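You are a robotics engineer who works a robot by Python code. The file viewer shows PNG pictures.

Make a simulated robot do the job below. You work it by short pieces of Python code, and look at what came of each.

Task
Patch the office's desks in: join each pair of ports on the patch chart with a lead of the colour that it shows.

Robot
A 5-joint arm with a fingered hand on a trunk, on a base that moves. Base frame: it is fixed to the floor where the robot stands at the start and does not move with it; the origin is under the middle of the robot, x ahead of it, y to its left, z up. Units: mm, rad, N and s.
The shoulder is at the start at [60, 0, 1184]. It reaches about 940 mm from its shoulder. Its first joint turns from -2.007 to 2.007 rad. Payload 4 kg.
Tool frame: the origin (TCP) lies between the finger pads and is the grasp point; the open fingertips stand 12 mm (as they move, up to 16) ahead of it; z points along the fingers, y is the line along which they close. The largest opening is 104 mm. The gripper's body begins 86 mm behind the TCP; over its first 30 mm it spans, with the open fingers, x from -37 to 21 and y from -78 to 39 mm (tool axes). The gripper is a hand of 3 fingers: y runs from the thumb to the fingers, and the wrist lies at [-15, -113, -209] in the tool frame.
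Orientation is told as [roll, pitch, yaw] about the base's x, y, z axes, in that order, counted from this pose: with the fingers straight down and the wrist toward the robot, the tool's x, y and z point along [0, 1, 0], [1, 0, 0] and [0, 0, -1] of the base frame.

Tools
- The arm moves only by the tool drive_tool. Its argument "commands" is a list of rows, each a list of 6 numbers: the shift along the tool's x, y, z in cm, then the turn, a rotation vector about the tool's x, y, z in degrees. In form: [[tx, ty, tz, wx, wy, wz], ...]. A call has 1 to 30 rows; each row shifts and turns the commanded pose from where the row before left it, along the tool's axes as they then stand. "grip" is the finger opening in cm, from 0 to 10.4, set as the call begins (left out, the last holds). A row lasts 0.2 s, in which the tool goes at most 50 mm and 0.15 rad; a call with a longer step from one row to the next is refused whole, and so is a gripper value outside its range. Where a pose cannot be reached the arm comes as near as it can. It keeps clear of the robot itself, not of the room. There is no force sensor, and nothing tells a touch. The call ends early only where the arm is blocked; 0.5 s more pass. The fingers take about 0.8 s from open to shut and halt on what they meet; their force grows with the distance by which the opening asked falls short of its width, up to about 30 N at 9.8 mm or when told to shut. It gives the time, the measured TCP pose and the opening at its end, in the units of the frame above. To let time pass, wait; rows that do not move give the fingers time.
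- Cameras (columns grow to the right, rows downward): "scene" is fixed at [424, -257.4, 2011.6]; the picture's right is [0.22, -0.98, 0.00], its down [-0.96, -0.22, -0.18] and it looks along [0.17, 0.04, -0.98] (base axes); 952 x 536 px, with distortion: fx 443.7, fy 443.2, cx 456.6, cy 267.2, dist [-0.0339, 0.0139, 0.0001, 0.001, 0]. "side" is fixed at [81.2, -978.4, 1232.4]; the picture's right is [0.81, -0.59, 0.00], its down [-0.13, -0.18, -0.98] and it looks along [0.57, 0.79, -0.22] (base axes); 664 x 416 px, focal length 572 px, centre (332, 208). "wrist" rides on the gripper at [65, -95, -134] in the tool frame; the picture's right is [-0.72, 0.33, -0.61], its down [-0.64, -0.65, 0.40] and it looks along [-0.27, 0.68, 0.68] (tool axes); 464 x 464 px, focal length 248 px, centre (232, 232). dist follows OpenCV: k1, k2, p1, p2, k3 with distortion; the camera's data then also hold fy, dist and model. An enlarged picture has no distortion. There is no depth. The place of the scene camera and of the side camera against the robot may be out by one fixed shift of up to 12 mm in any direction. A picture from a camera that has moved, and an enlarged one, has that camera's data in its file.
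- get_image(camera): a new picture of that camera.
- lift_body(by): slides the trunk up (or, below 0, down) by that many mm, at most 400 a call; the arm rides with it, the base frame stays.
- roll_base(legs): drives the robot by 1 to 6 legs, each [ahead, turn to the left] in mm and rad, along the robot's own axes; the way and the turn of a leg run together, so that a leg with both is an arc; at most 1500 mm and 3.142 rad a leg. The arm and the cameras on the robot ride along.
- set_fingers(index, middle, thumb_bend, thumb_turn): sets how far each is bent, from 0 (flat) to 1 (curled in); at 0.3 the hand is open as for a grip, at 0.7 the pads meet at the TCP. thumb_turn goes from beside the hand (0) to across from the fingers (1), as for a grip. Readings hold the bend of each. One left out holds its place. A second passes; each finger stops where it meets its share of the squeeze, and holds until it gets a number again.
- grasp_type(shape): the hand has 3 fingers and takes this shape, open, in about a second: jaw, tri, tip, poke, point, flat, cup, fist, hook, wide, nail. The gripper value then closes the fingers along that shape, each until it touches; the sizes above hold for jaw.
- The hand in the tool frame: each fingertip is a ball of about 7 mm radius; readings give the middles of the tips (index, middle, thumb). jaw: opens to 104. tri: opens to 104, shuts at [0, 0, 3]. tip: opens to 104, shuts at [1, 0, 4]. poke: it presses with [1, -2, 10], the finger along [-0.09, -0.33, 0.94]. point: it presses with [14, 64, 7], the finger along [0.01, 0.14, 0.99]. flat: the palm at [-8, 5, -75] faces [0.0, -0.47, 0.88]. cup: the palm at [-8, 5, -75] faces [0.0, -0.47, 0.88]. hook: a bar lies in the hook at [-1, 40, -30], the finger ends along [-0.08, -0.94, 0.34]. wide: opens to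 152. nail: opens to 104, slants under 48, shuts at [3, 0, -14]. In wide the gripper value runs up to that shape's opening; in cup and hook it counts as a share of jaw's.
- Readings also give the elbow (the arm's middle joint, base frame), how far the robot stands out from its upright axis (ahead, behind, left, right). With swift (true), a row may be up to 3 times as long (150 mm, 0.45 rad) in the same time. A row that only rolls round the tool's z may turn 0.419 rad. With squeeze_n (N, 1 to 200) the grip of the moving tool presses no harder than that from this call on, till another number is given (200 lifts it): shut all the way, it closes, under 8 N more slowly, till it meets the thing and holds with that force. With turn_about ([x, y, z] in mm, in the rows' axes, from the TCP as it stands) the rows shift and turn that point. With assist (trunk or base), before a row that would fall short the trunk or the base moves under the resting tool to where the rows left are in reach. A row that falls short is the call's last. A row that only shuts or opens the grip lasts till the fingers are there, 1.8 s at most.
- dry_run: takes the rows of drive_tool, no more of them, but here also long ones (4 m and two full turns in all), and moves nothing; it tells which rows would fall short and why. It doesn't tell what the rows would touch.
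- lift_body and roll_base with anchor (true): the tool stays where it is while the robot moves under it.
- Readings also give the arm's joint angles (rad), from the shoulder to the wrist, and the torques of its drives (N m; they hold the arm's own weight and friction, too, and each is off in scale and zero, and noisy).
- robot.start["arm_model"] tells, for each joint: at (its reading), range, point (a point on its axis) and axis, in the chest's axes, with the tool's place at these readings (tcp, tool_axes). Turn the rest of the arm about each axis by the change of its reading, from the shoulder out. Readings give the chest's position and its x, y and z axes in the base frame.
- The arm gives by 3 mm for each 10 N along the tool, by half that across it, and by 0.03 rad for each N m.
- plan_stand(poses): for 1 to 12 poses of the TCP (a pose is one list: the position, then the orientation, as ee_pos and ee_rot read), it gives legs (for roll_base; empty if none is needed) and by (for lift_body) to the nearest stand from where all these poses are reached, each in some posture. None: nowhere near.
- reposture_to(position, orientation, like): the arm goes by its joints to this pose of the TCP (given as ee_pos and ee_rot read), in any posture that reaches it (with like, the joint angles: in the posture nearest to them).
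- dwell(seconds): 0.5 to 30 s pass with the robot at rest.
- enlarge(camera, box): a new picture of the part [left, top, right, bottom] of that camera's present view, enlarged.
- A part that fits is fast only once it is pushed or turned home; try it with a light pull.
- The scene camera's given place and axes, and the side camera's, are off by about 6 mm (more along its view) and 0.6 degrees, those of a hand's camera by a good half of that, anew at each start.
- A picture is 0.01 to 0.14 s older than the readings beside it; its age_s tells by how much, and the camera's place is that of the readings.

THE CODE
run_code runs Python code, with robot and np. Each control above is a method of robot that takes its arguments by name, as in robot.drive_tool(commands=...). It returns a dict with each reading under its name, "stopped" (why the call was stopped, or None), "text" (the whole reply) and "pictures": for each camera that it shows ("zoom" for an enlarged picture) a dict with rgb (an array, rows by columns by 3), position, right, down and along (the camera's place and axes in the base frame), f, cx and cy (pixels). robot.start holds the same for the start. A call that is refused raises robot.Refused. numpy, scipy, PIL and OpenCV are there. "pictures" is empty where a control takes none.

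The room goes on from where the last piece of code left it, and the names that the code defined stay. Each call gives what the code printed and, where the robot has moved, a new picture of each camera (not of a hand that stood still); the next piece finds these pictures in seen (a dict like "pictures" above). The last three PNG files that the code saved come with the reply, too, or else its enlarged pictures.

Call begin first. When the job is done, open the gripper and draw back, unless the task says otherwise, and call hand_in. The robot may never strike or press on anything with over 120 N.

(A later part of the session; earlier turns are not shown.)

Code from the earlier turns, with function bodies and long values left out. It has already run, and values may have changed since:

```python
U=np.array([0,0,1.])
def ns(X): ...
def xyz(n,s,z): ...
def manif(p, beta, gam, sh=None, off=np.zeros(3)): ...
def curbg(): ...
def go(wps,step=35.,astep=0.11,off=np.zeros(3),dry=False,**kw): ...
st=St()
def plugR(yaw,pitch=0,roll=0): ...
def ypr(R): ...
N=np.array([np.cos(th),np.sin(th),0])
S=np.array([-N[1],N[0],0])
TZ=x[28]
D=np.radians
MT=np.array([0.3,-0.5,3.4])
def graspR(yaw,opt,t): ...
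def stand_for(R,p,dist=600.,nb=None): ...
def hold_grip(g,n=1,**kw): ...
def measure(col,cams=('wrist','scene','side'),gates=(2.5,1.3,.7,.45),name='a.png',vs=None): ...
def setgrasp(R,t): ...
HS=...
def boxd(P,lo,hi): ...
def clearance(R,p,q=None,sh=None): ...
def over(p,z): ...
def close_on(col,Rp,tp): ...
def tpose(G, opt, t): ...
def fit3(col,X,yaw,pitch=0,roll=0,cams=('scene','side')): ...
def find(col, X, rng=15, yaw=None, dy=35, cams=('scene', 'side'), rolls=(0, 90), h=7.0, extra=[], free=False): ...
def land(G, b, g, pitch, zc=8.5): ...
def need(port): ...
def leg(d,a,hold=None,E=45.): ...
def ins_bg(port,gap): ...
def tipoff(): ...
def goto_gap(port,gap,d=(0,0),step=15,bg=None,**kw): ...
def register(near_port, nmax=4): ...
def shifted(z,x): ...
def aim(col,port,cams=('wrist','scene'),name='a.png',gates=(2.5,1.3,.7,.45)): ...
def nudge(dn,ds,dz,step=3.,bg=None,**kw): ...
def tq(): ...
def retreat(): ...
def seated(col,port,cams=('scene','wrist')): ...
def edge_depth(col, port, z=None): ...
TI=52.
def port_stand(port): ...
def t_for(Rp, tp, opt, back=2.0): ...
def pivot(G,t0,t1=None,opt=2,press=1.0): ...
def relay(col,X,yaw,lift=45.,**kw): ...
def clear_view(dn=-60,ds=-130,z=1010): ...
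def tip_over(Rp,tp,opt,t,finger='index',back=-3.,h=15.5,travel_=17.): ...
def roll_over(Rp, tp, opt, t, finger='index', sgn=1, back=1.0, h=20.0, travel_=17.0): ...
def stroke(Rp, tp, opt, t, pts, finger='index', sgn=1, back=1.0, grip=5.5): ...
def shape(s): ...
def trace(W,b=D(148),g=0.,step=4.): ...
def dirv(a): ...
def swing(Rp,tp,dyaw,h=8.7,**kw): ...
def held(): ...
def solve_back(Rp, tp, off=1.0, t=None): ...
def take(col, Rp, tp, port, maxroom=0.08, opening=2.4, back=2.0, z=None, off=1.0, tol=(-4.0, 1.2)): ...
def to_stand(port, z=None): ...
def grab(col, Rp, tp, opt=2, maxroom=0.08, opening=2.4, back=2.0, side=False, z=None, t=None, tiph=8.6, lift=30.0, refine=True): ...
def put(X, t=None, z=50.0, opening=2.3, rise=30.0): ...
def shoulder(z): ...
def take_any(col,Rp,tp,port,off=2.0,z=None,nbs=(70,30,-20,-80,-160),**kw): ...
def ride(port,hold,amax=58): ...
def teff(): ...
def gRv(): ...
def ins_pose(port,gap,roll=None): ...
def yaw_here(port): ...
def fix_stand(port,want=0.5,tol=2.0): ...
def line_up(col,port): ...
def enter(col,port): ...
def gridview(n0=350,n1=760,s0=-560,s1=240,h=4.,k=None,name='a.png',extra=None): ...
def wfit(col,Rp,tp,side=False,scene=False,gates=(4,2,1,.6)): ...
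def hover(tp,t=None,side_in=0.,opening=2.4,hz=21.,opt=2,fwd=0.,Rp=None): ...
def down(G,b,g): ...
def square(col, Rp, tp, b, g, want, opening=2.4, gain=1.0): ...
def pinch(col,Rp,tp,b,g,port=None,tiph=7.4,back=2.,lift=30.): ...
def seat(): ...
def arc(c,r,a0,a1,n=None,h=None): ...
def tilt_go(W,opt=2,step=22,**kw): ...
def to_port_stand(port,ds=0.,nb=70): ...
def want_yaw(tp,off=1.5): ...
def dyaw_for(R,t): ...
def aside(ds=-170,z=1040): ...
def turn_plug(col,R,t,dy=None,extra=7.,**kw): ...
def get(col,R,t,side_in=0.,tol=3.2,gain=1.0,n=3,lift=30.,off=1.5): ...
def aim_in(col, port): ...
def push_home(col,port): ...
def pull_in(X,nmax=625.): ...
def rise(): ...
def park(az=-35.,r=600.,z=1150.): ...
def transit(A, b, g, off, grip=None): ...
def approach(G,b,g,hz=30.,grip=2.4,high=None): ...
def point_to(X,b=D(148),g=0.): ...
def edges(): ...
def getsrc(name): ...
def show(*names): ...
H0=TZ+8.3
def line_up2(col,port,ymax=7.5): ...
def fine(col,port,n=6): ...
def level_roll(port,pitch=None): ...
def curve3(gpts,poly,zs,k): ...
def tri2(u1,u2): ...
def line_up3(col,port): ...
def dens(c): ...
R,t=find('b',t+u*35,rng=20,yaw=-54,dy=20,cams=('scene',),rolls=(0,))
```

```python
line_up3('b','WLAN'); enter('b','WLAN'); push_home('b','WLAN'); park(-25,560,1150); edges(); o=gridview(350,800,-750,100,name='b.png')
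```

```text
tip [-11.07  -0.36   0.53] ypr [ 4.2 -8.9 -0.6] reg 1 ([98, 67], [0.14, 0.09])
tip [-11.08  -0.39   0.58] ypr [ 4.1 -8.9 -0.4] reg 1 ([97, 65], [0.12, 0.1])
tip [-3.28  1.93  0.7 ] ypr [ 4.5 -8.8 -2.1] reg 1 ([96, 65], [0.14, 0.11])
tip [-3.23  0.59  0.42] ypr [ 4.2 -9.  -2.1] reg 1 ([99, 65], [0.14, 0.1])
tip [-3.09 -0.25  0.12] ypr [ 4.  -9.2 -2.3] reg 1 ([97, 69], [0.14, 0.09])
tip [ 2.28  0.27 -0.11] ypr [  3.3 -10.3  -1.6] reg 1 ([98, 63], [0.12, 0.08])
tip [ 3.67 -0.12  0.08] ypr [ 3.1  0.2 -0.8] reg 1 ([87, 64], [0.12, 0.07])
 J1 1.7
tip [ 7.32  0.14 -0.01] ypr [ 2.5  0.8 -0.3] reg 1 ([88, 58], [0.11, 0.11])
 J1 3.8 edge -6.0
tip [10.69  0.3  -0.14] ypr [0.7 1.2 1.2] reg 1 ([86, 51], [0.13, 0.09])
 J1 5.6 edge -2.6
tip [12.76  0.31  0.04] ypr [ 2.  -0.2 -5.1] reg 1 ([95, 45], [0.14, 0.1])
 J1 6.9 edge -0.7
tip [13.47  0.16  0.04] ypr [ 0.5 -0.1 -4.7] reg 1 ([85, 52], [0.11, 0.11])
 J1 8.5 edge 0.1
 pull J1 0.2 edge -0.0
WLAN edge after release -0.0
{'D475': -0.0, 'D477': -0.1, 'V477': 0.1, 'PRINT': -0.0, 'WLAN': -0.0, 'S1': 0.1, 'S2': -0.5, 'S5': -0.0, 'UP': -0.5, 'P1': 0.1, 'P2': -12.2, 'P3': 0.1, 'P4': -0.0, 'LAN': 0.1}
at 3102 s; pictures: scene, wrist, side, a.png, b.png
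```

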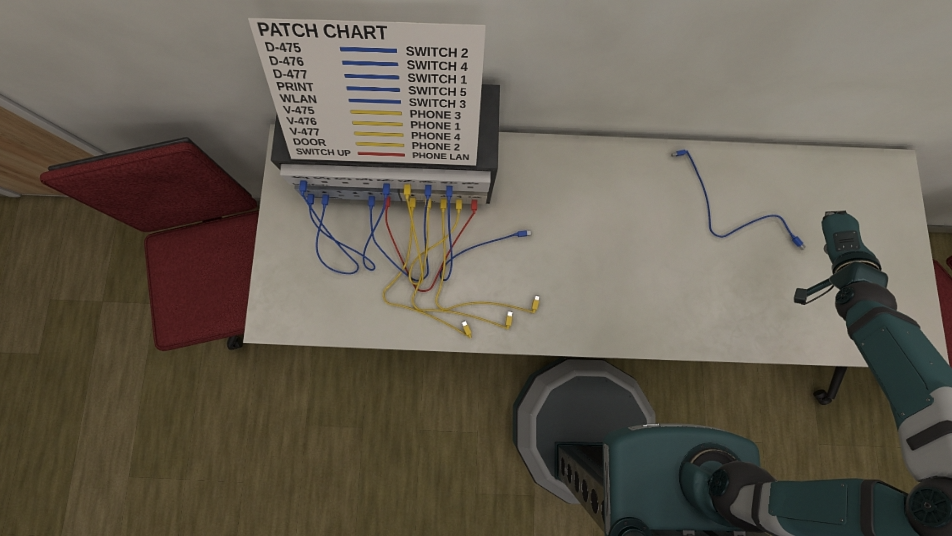

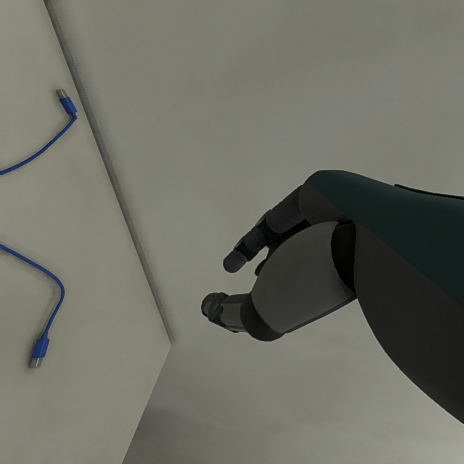

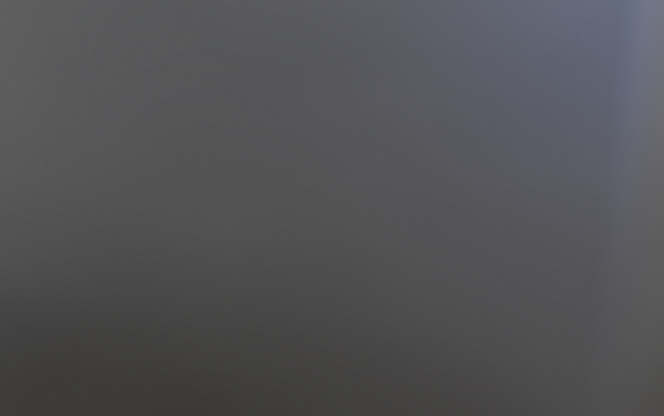

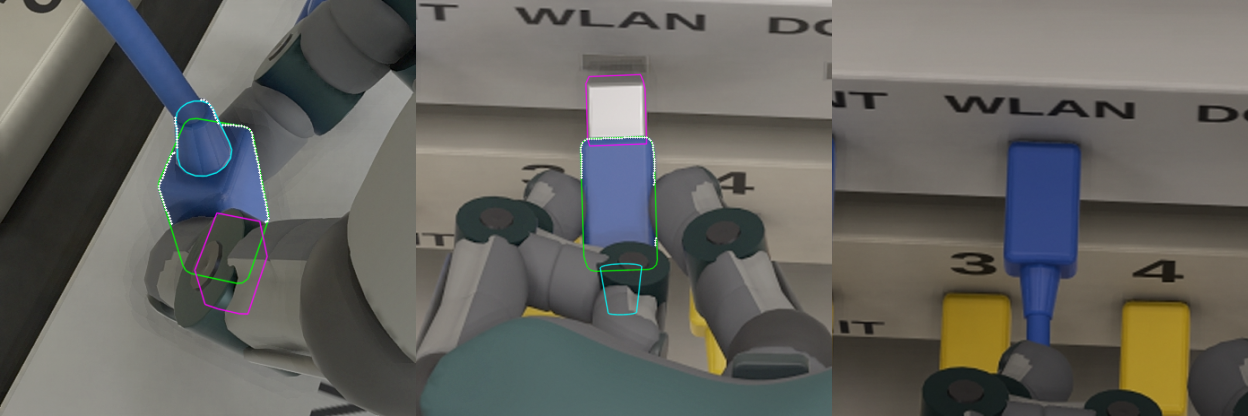

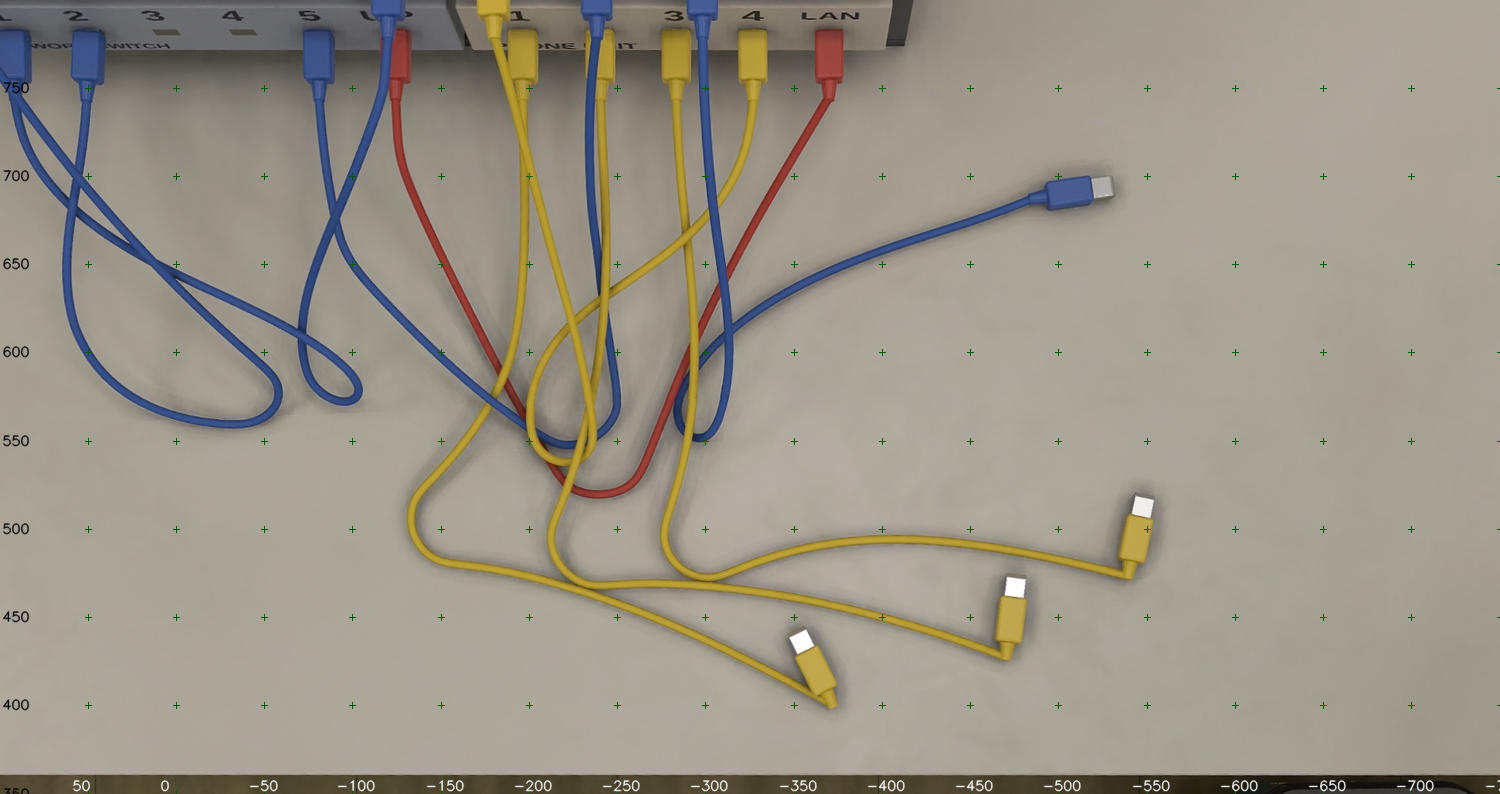

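```python
to_port_stand('S3',ds=8); shoulder(1130); park(-30,600,1120)
R,t=find('b',xyz(690,-505,TZ+6),rng=10,yaw=-82,dy=15,cams=('scene','side'),rolls=(0,90)); print(want_yaw(t))
R,t=turn_plug('b',R,t,extra=8.); print(want_yaw(t)); o=gridview(400,800,-650,-200,name='a.png')
```

```text
base [  70.5  -572.19   -0.  ]
found b [ 690.15 -505.34  825.72] ypr [-81.36   0.14   1.11] det 0.95 n [157, 221] score 342
-32.49473164616382
swing by 50
down err [-0.98  0.98  0.84]
found b [ 713.15 -488.38  825.91] ypr [-62.61  -1.55   8.14] det 0.95 n [148] score 116
-31.27259869113088
at 3145 s; pictures: scene, wrist, side, a.png
```

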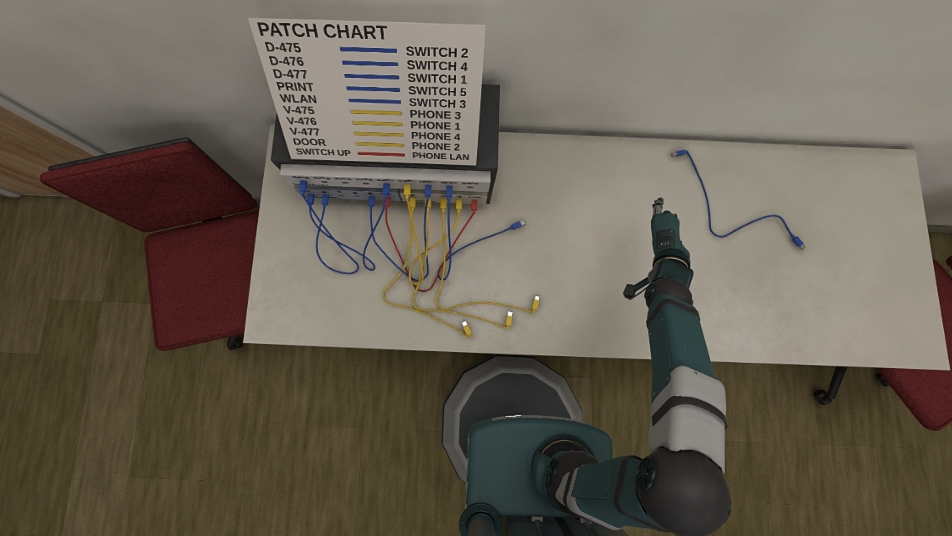

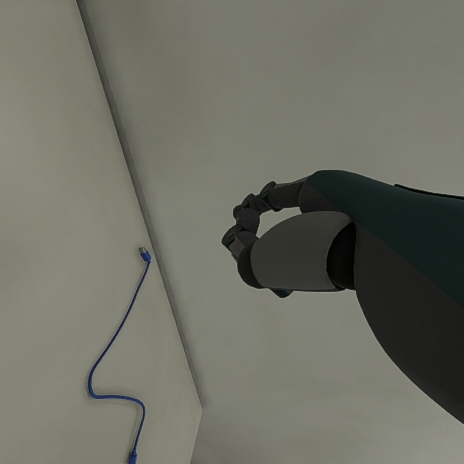

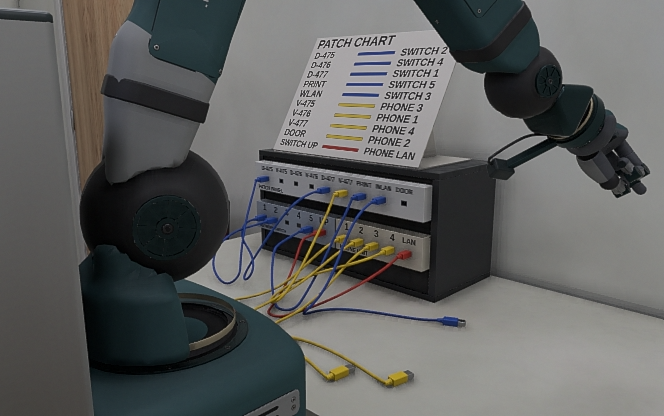

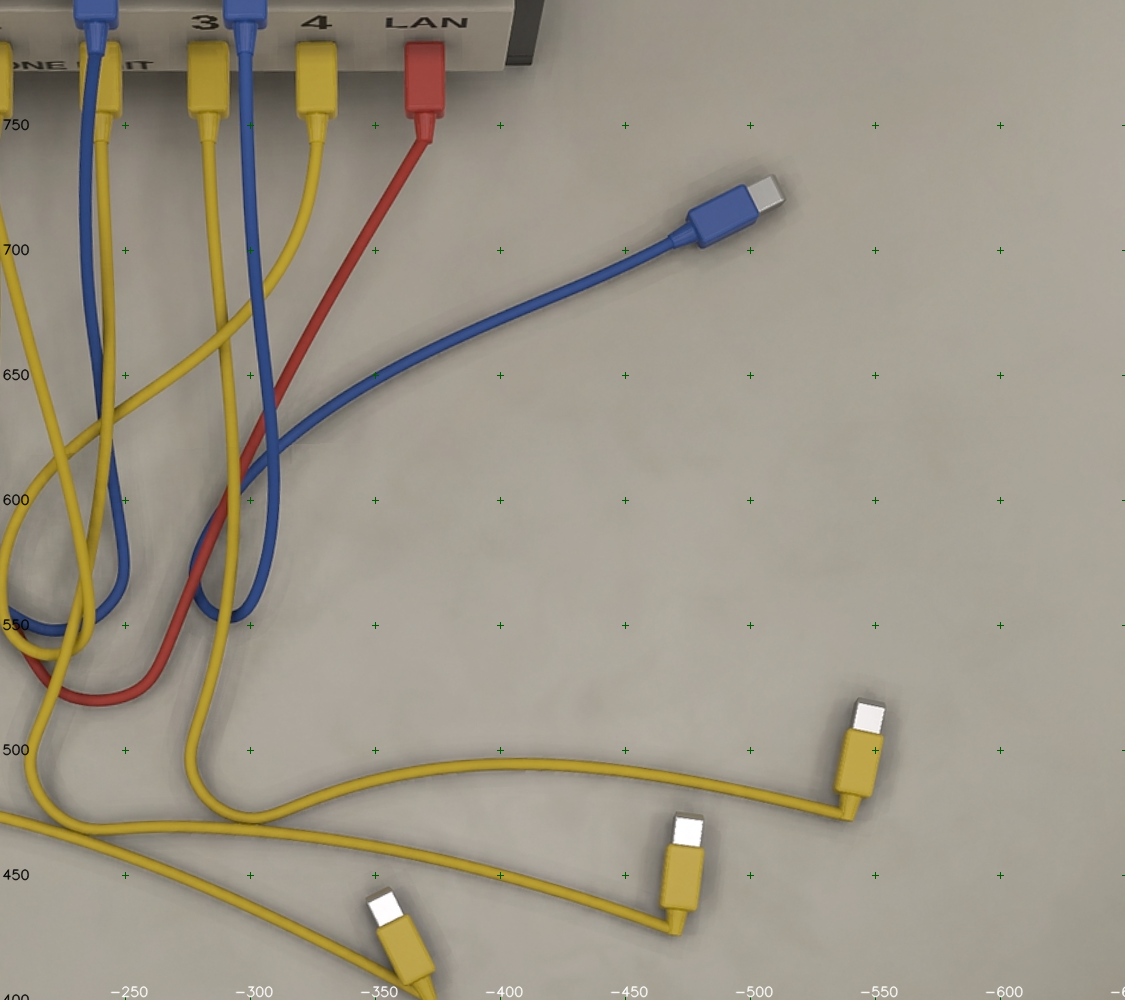

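```python
trace([xyz(684,-388,H0),xyz(660,-398,H0),xyz(630,-410,H0),xyz(605,-418,H0)],step=5)
park(-30,600,1120); o=gridview(400,800,-650,-200,name='a.png')
R,t=find('b',xyz(690,-485,TZ+6),rng=30,yaw=-50,dy=30,cams=('scene',),rolls=(0,)); print(want_yaw(t))
```

```text
down err [-0.66 -0.77 -1.19]
found b [ 659.12 -514.44  825.91] ypr [-33.54  -0.01   0.14] det 0.10 n [12] score 7
-32.91244367045266
at 3165 s; pictures: scene, wrist, side, a.png
```

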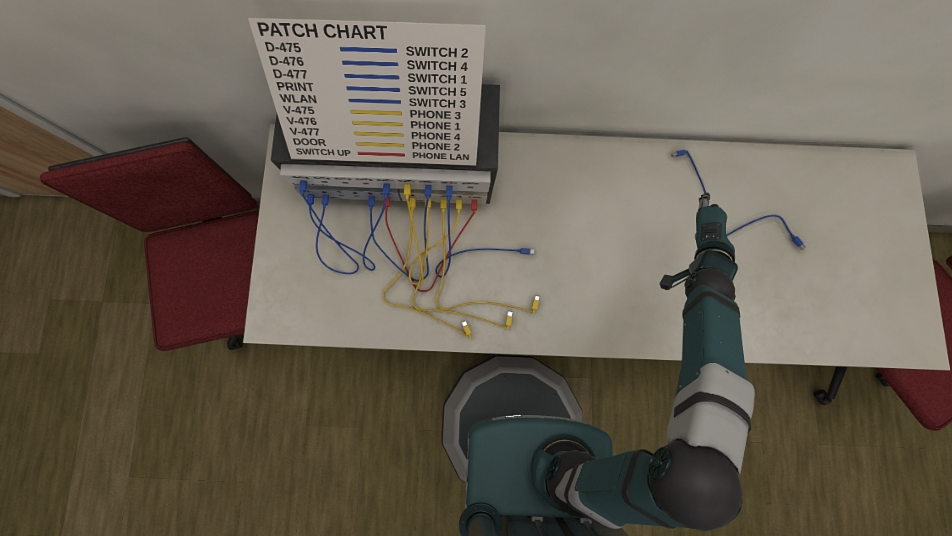

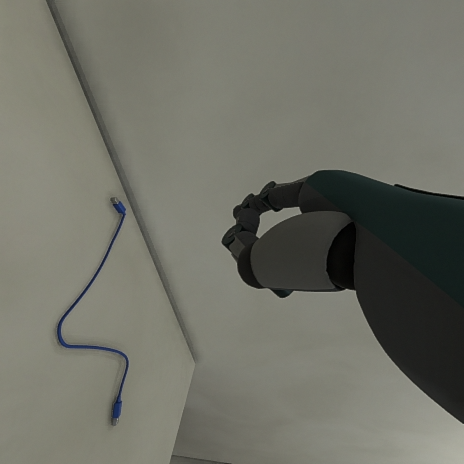

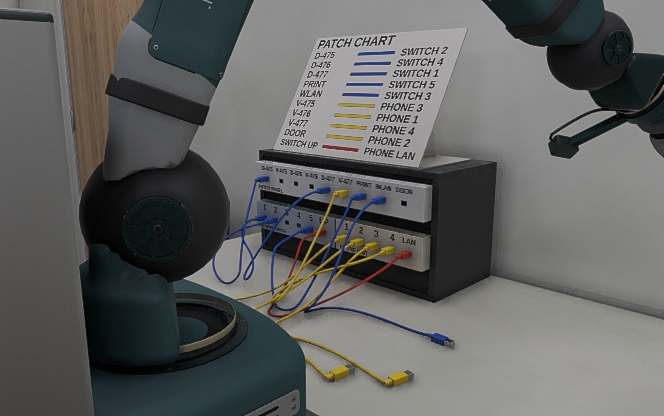

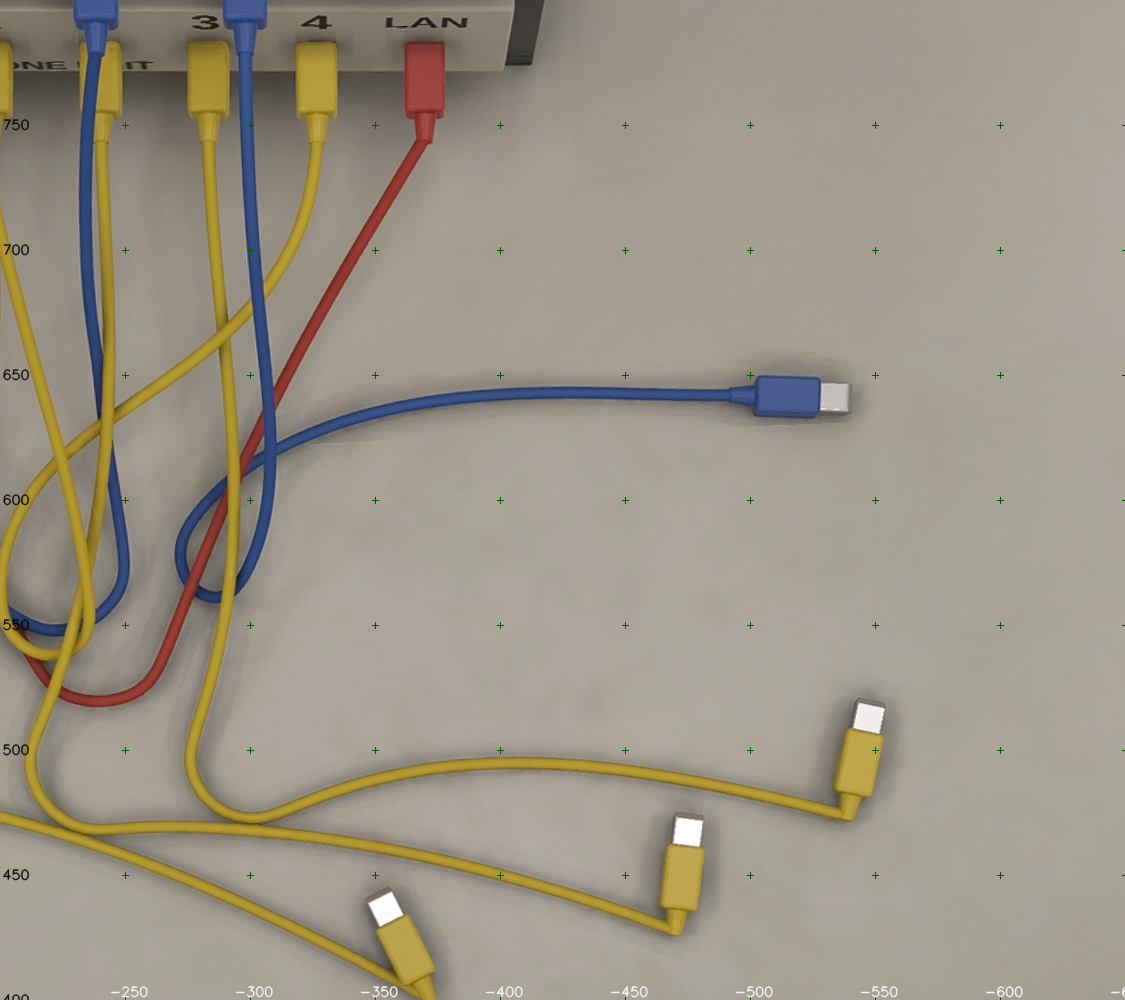

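```python
trace([xyz(620,-512,H0),xyz(650,-513,H0),xyz(680,-506,H0),xyz(708,-492,H0),xyz(720,-483,H0)],step=6)
trace([xyz(730,-1060,H0),xyz(700,-1062,H0),xyz(600,-1060,H0),xyz(500,-1050,H0),xyz(435,-1040,H0)],step=8)
go([(st.p+U*60+N*60,None,None)],step=20); park(-75,600,1120)
o=gridview(370,950,-1400,-300,name='a.png')
```

```text
down err [ 0.04 -1.12 -1.22]
down err [-1.42  0.35  0.61]
at 3206 s; pictures: scene, wrist, side, a.png
```

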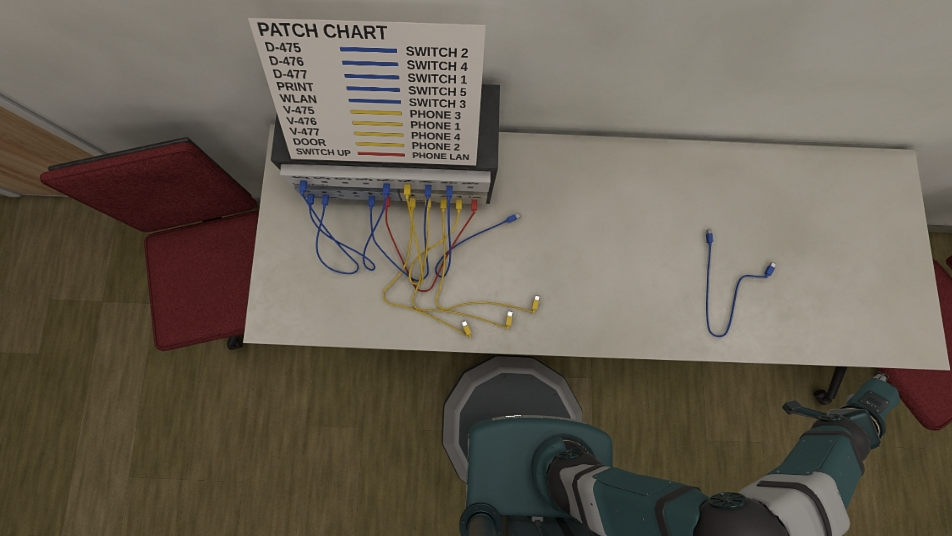

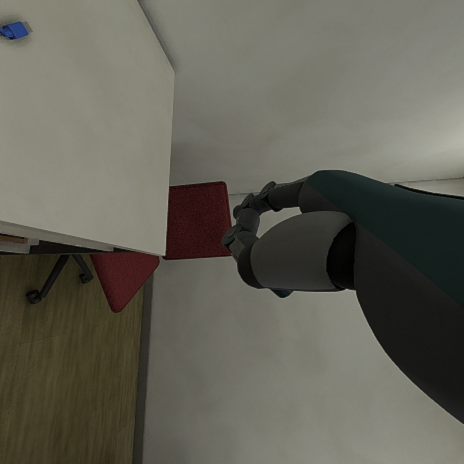

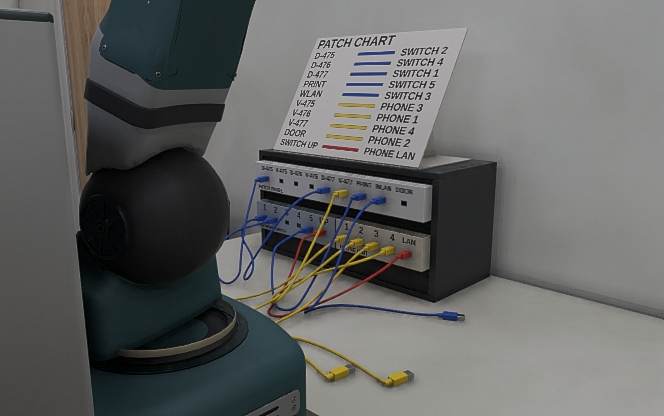

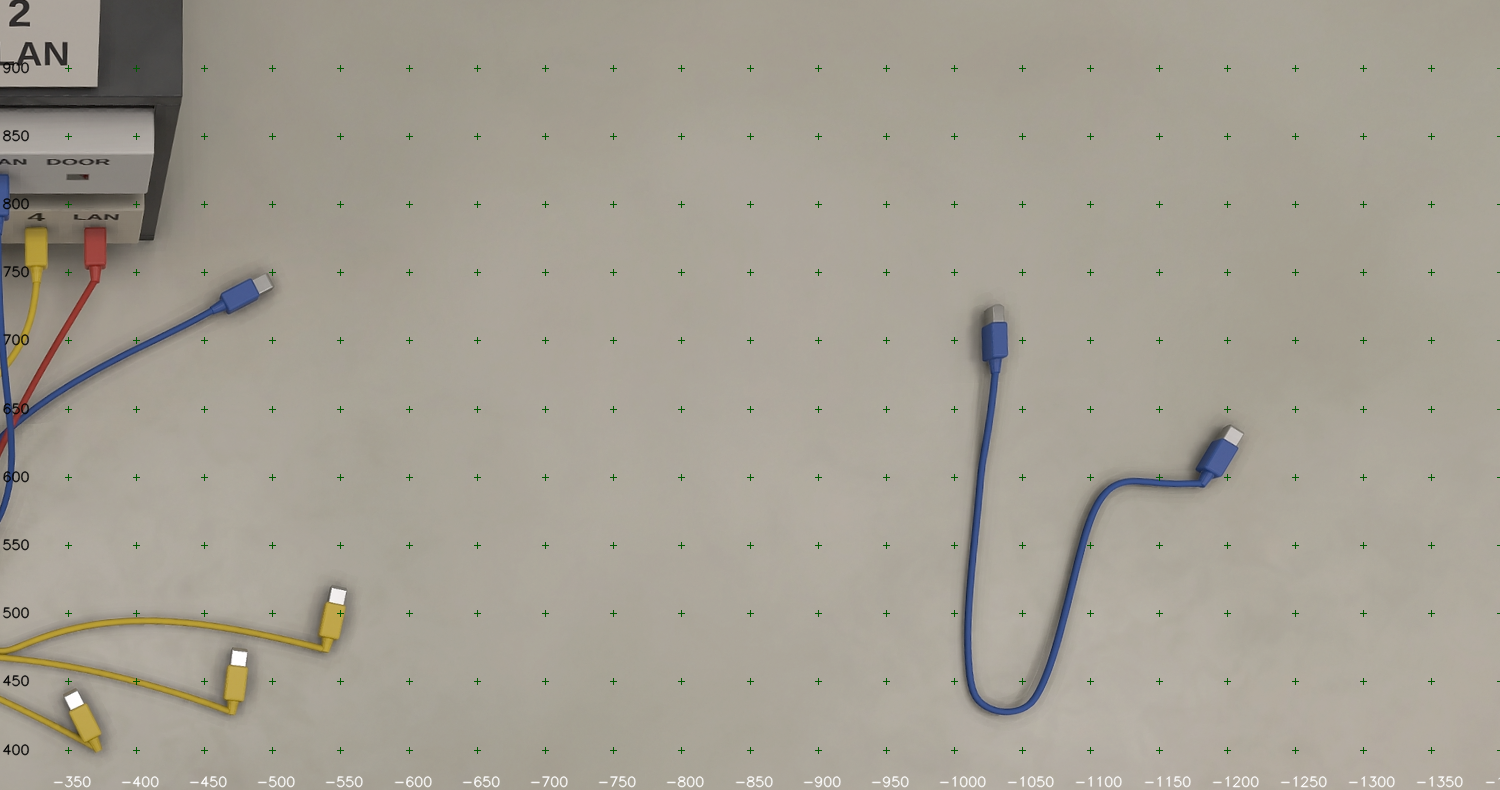

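```python
R,t=find('b',xyz(732,-476,TZ+6),rng=10,yaw=-64,dy=20,cams=('scene','side'),rolls=(0,))
for back in (0,15,30):
    t2=t-N*back-S*back*0.55; y2=ypr(R)[0]-back*0.3; Rg=graspR(D(y2-1),2,D(TI)); G=over(t2,TZ+7.5); p_=G-Rg@MT
    Xs=HS[:,:3]@Rg.T+p_; Pn=np.c_[Xs@N,Xs@S,Xs[:,2]-TZ]
    d=[(boxd(Pn,lo,hi)-HS[:,3]).min().round() for lo,hi in (([750,-400,62],[900,100,230]),([768,-418,0],[1000,110,262]),([715,-375,88],[750,-359,102]))]
    print(back,d,clearance(Rg,p_).round(),stand_for(Rg,p_,nb=70))
    if back==0: print(Pn.round())
```

```text
found b [ 732.23 -475.28  825.73] ypr [-62.46   0.16   0.87] det 0.95 n [145, 222] score 338
0 [np.float64(1.0), np.float64(10.0), np.float64(9.0)] [ 5. -3.] (70, np.float64(-229.8813152007112), np.float64(457.3112378938014))
[[ 702. -474.   19.]
 [ 746. -453.   16.]
 [ 678. -460.   38.]
 [ 748. -430.   27.]
 [ 754. -440.   42.]
 [ 733. -453.   37.]
 [ 674. -436.   56.]
 [ 732. -395.   51.]
 [ 739. -410.   72.]
 [ 698. -406.   76.]
 [ 653. -416.   87.]
 [ 620. -407.  114.]
 [ 561. -384.  150.]
 [ 582. -385.   41.]
 [ 589. -389.   68.]]
15 [np.float64(14.0), np.float64(25.0), np.float64(19.0)] [5. 7.] (70, np.float64(-188.8859529890718), np.float64(464.01235258510724))
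30 [np.float64(25.0), np.float64(36.0), np.float64(29.0)] [ 5. 18.] (70, np.float64(-146.52626101689265), np.float64(475.3349327094386))
at 3206 s; pictures: 3925_zoom.png, 3926_zoom.png, 3927_zoom.png
```

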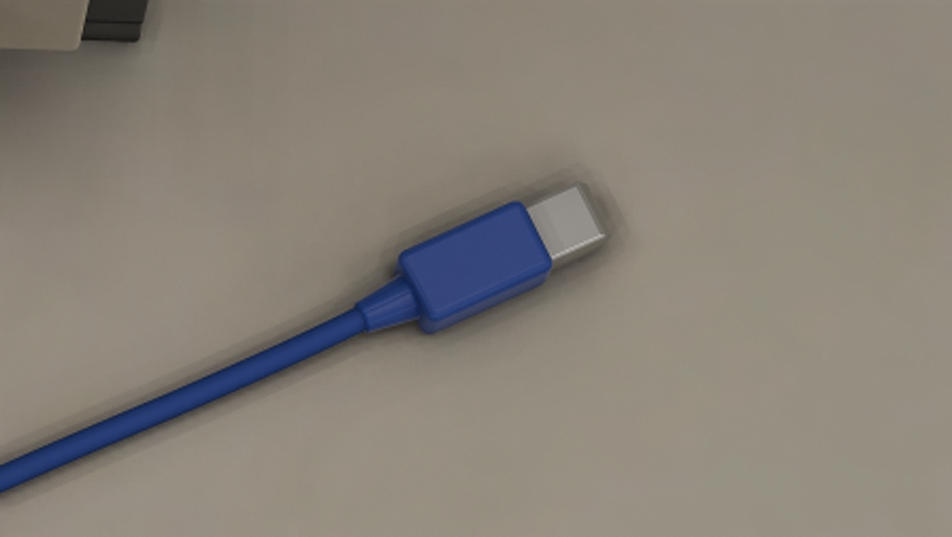

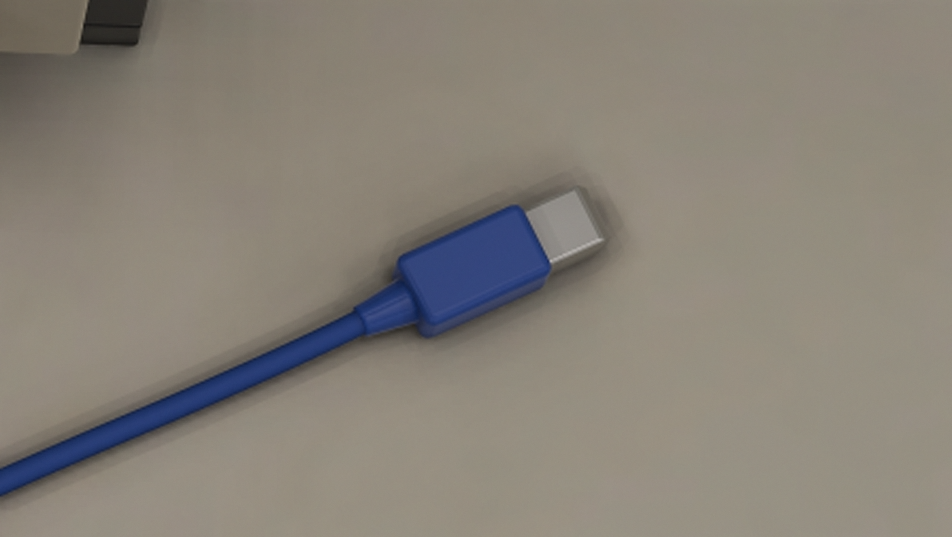

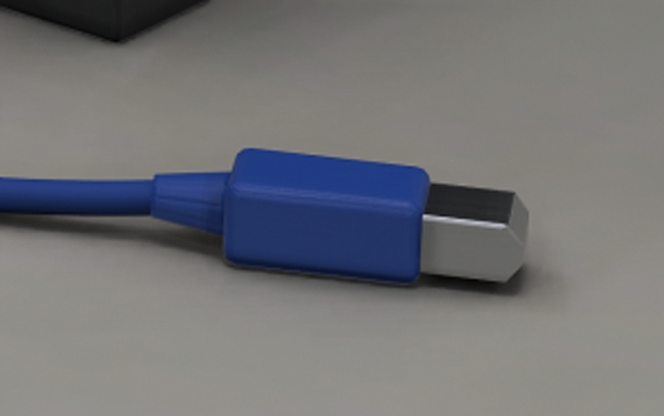

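```python
u=dirv(D(27)); P0=over(t,H0)
trace([P0+u*22,P0+u*12,P0-u*8],step=4); park(-30,600,1120)
R,t=find('b',t-u*21,rng=15,yaw=-68,dy=20,cams=('scene','side'),rolls=(0,)); tt,e_=t_for(R,t,2); print(tt,e_)
b,g,y=tpose(t,2,tt); Rg,p_,phi=manif(over(t,TZ+8),b,g,off=MT); print(clearance(Rg,p_),clearance(Rg,p_+U*120))
```

```text
down err [-0.28 -0.67  0.96]
found b [ 711.33 -483.47  825.65] ypr [-69.49   0.17   1.05] det 0.96 n [152, 222] score 345
9.0 -0.3276067471877418
[12.93 20.62] [132.93  20.62]
at 3228 s; pictures: scene, wrist, side, 3939_zoom.png, 3940_zoom.png, 3941_zoom.png
```

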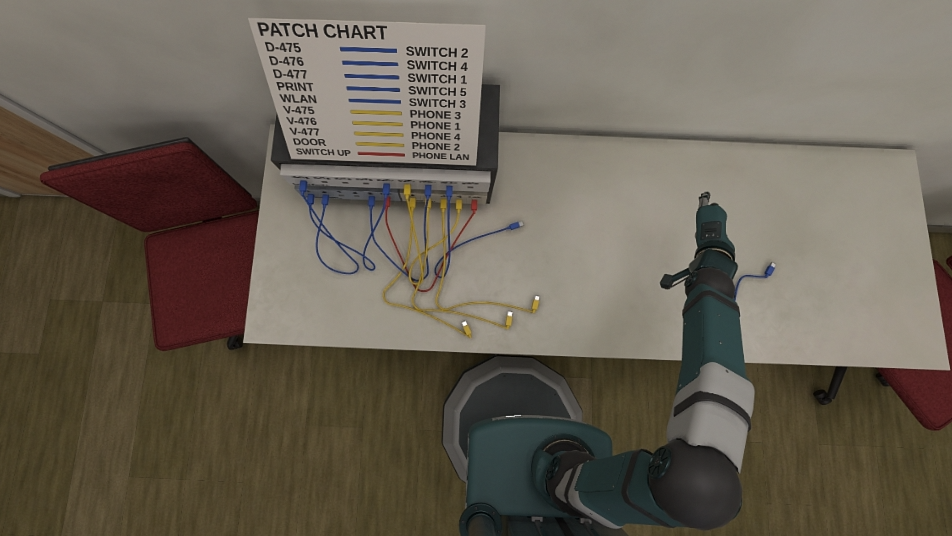

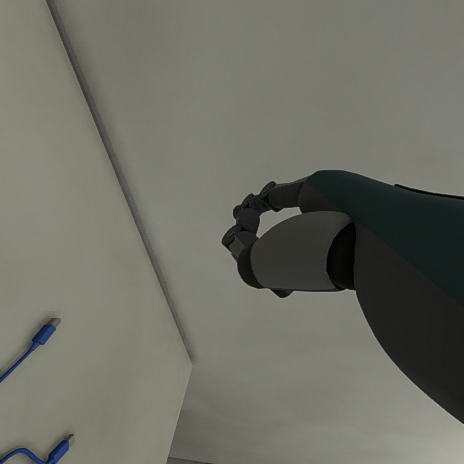

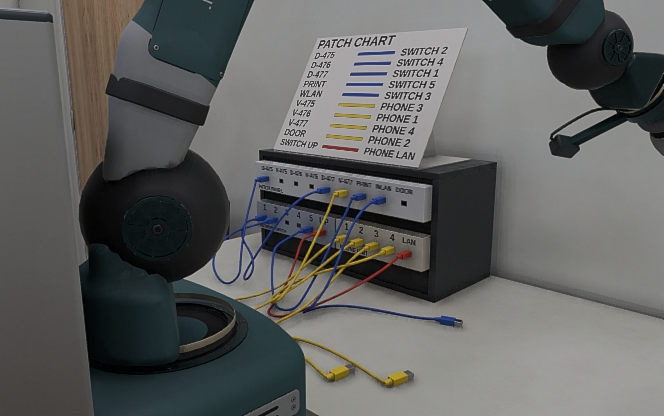

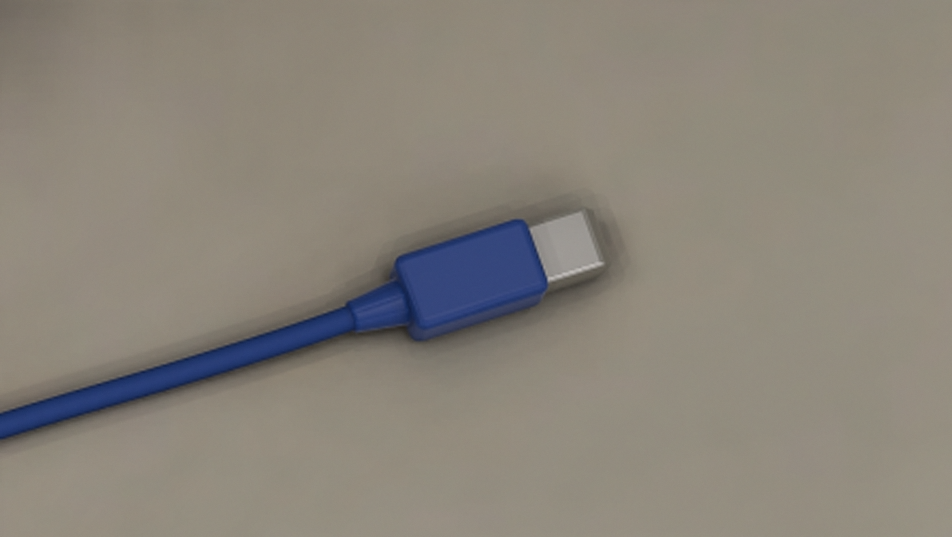

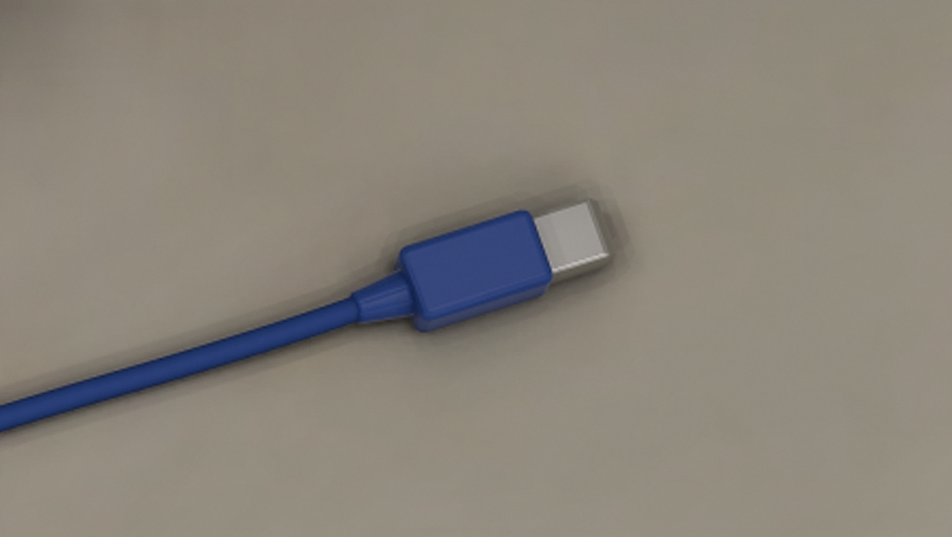

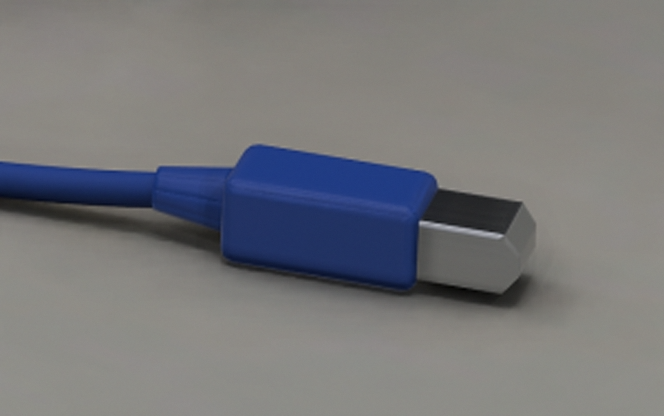

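```python
b,g,y=hover(t,t=9.); R,t=wfit('b',R,t,scene=True); assert st.nfit>60
pinch('b',R,t,b,g,tiph=8.3,back=0.,lift=0)
M=st.p+st.R@MT; n0,s0,_=ns(M)
tilt_go([(n0-3,s0-1,9.6,22),(n0-6,s0-2,9.3,36),(n0-9,s0-3,8.9,48),(n0-10,s0-3,8.5,54)],step=10,mt=0)
M=st.p+st.R@MT; _,b,g=curbg(); go([(over(M,TZ+7.0),b,g)],off=MT,step=2); M=st.p+st.R@MT; print(ns(M),held())
y=tpose(M,2,54)[2]; Rp=plugR(D(y-2),D(-5)); setgrasp(Rp,over(M+2*Rp[:,0],TZ+6.3))
go([(st.p+U*25,None,None)],step=8)
measure('b',cams=('wrist','scene','side'),name='b.png',gates=(4,2,1,.5)); seat(); print(yaw_here('S3'),st.tips)
```

```text
hand yaw -70.0
wfit [ 711.21 -482.8   826.32] [-68.26   2.34   0.81] [133, 40]
down err [0.54 0.61 1.09]
[ 701.88 -485.58  827.76] True
plug [ 702.8 -487.   848.8] ypr [-38.3  -4.4   2. ] in tool [ 0.  -0.6  7.1] ([83, 49, 53], [0.17, 0.15, 0.13])
seat: along -3.4, over the middle 1.0, skew -6.8, t_eff 49.7
(np.float64(-5.929747875765797), np.float64(638.6482967303126)) [[  1.    8.8   4.6]
 [ -8.5  -2.3 -57.6]
 [  2.2 -11.9   3. ]]
at 3243 s; pictures: scene, wrist, side, b.png
```

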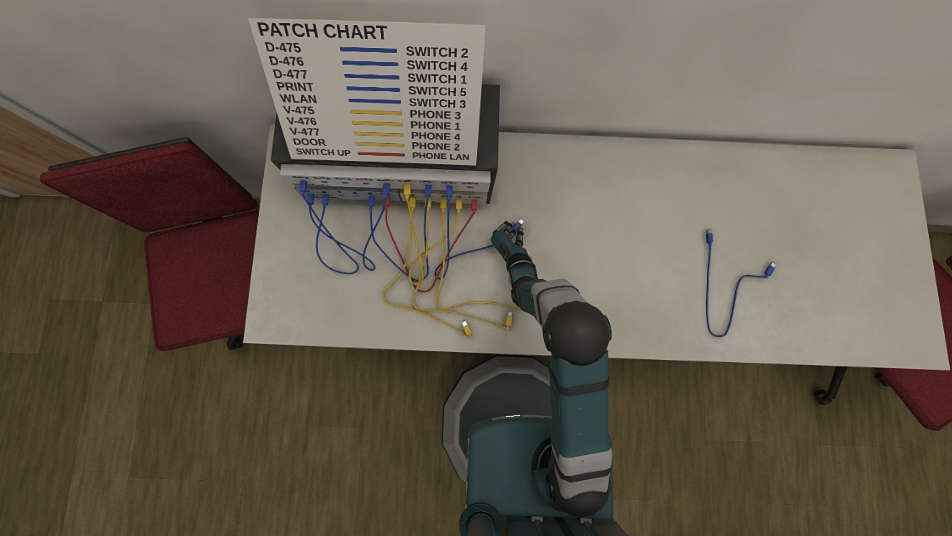

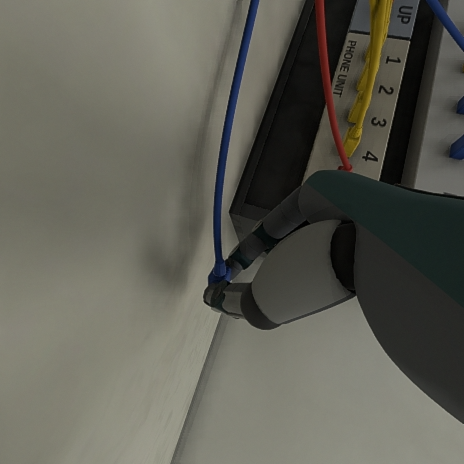

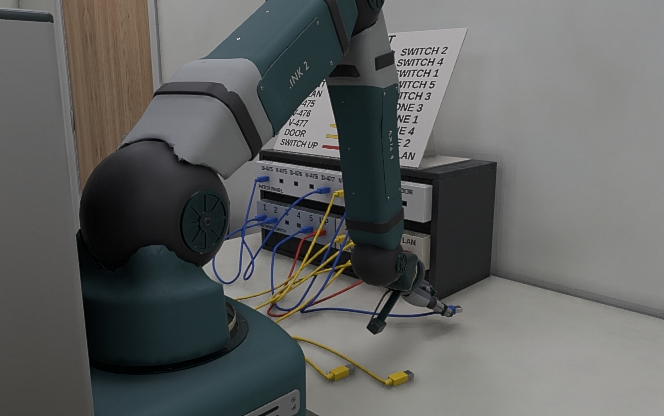

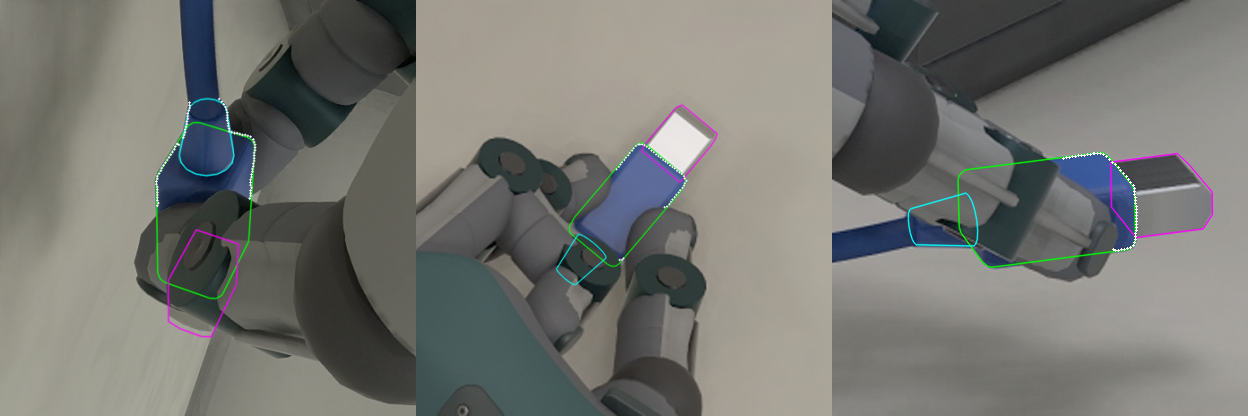

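```python
tilt_go([(690,-540,70,58),(680,-540,160,70),(660,-480,230,78),(625,-390,270,80),(570,-290,270,80),(525,-190,240,75),(520,-80,210,68)],step=20); assert held()
measure('b',cams=('wrist','scene'),name='b.png',gates=(4,2,1,.5)); seat(); print(yaw_here('S3'),st.tips)
```

```text
plug [ 523.9  -81.1 1031.4] ypr [ 16.8 -51.3  -8.7] in tool [-1.5 -1.3  7.1] ([77, 84], [0.23, 0.18])
seat: along -3.5, over the middle 3.0, skew 0.9, t_eff 17.1
(np.float64(-0.7810367901277888), np.float64(622.9317391274902)) [[  1.    8.8   4.6]
 [ -8.5  -2.3 -57.6]
 [  0.9 -12.1   1.8]]
at 3251 s; pictures: scene, wrist, side, b.png
```

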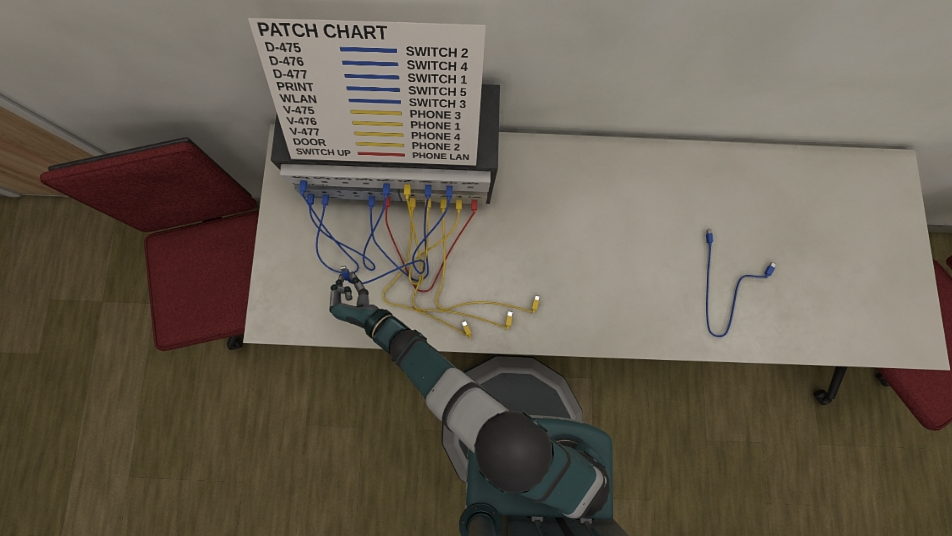

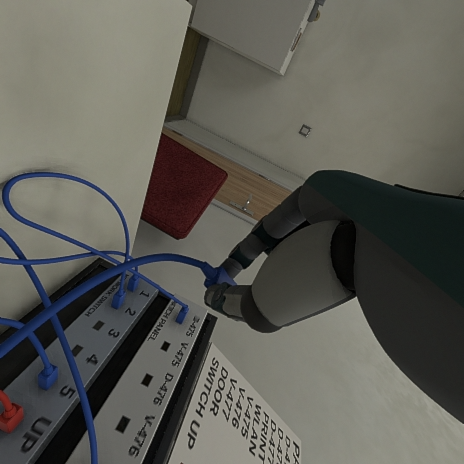

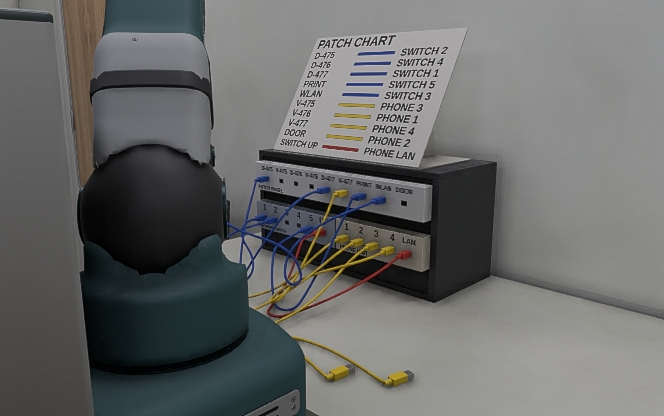

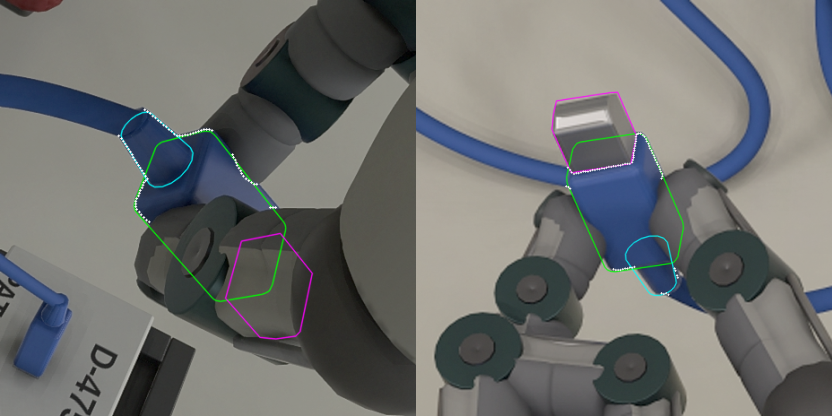

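```python
tilt_go([(495,-65,120,62),(480,-55,50,55),(480,-55,26,55)],step=18); assert held()
tilt_go([(480,-55,8.5,55)],step=3,mt=0); M=st.p+st.R@MT; _,b,g=curbg(); go([(over(M,TZ+6.2),b,g)],off=MT,step=1.5); print(ns(st.p+st.R@MT))
hold_grip(0,2,squeeze_n=22); M=st.p+st.R@MT
y=tpose(M,2,55)[2]; Rp=plugR(D(y+3),D(-8)); setgrasp(Rp,over(M+3.5*Rp[:,0],TZ+6.8))
measure('b',cams=('wrist','scene'),name='b.png',gates=(4,2,1,.5)); seat(); print(yaw_here('S3'),st.tips)
o=gridview(380,800,-450,150,name='a.png')
```

```text
[479.9  -54.95 827.21]
plug [485.2 -54.6 827.9] ypr [ 25.5 -10.6  -1.8] in tool [-3.3 -1.4  7.3] ([28, 96], [0.37, 0.17])
seat: along -5.4, over the middle -0.2, skew 9.5, t_eff 44.4
(np.float64(10.858596217133734), np.float64(631.58495530513)) [[  1.3   9.4   4. ]
 [ -8.5  -2.3 -57.6]
 [  0.1 -12.4   3.3]]
at 3259 s; pictures: scene, wrist, side, b.png, a.png
```

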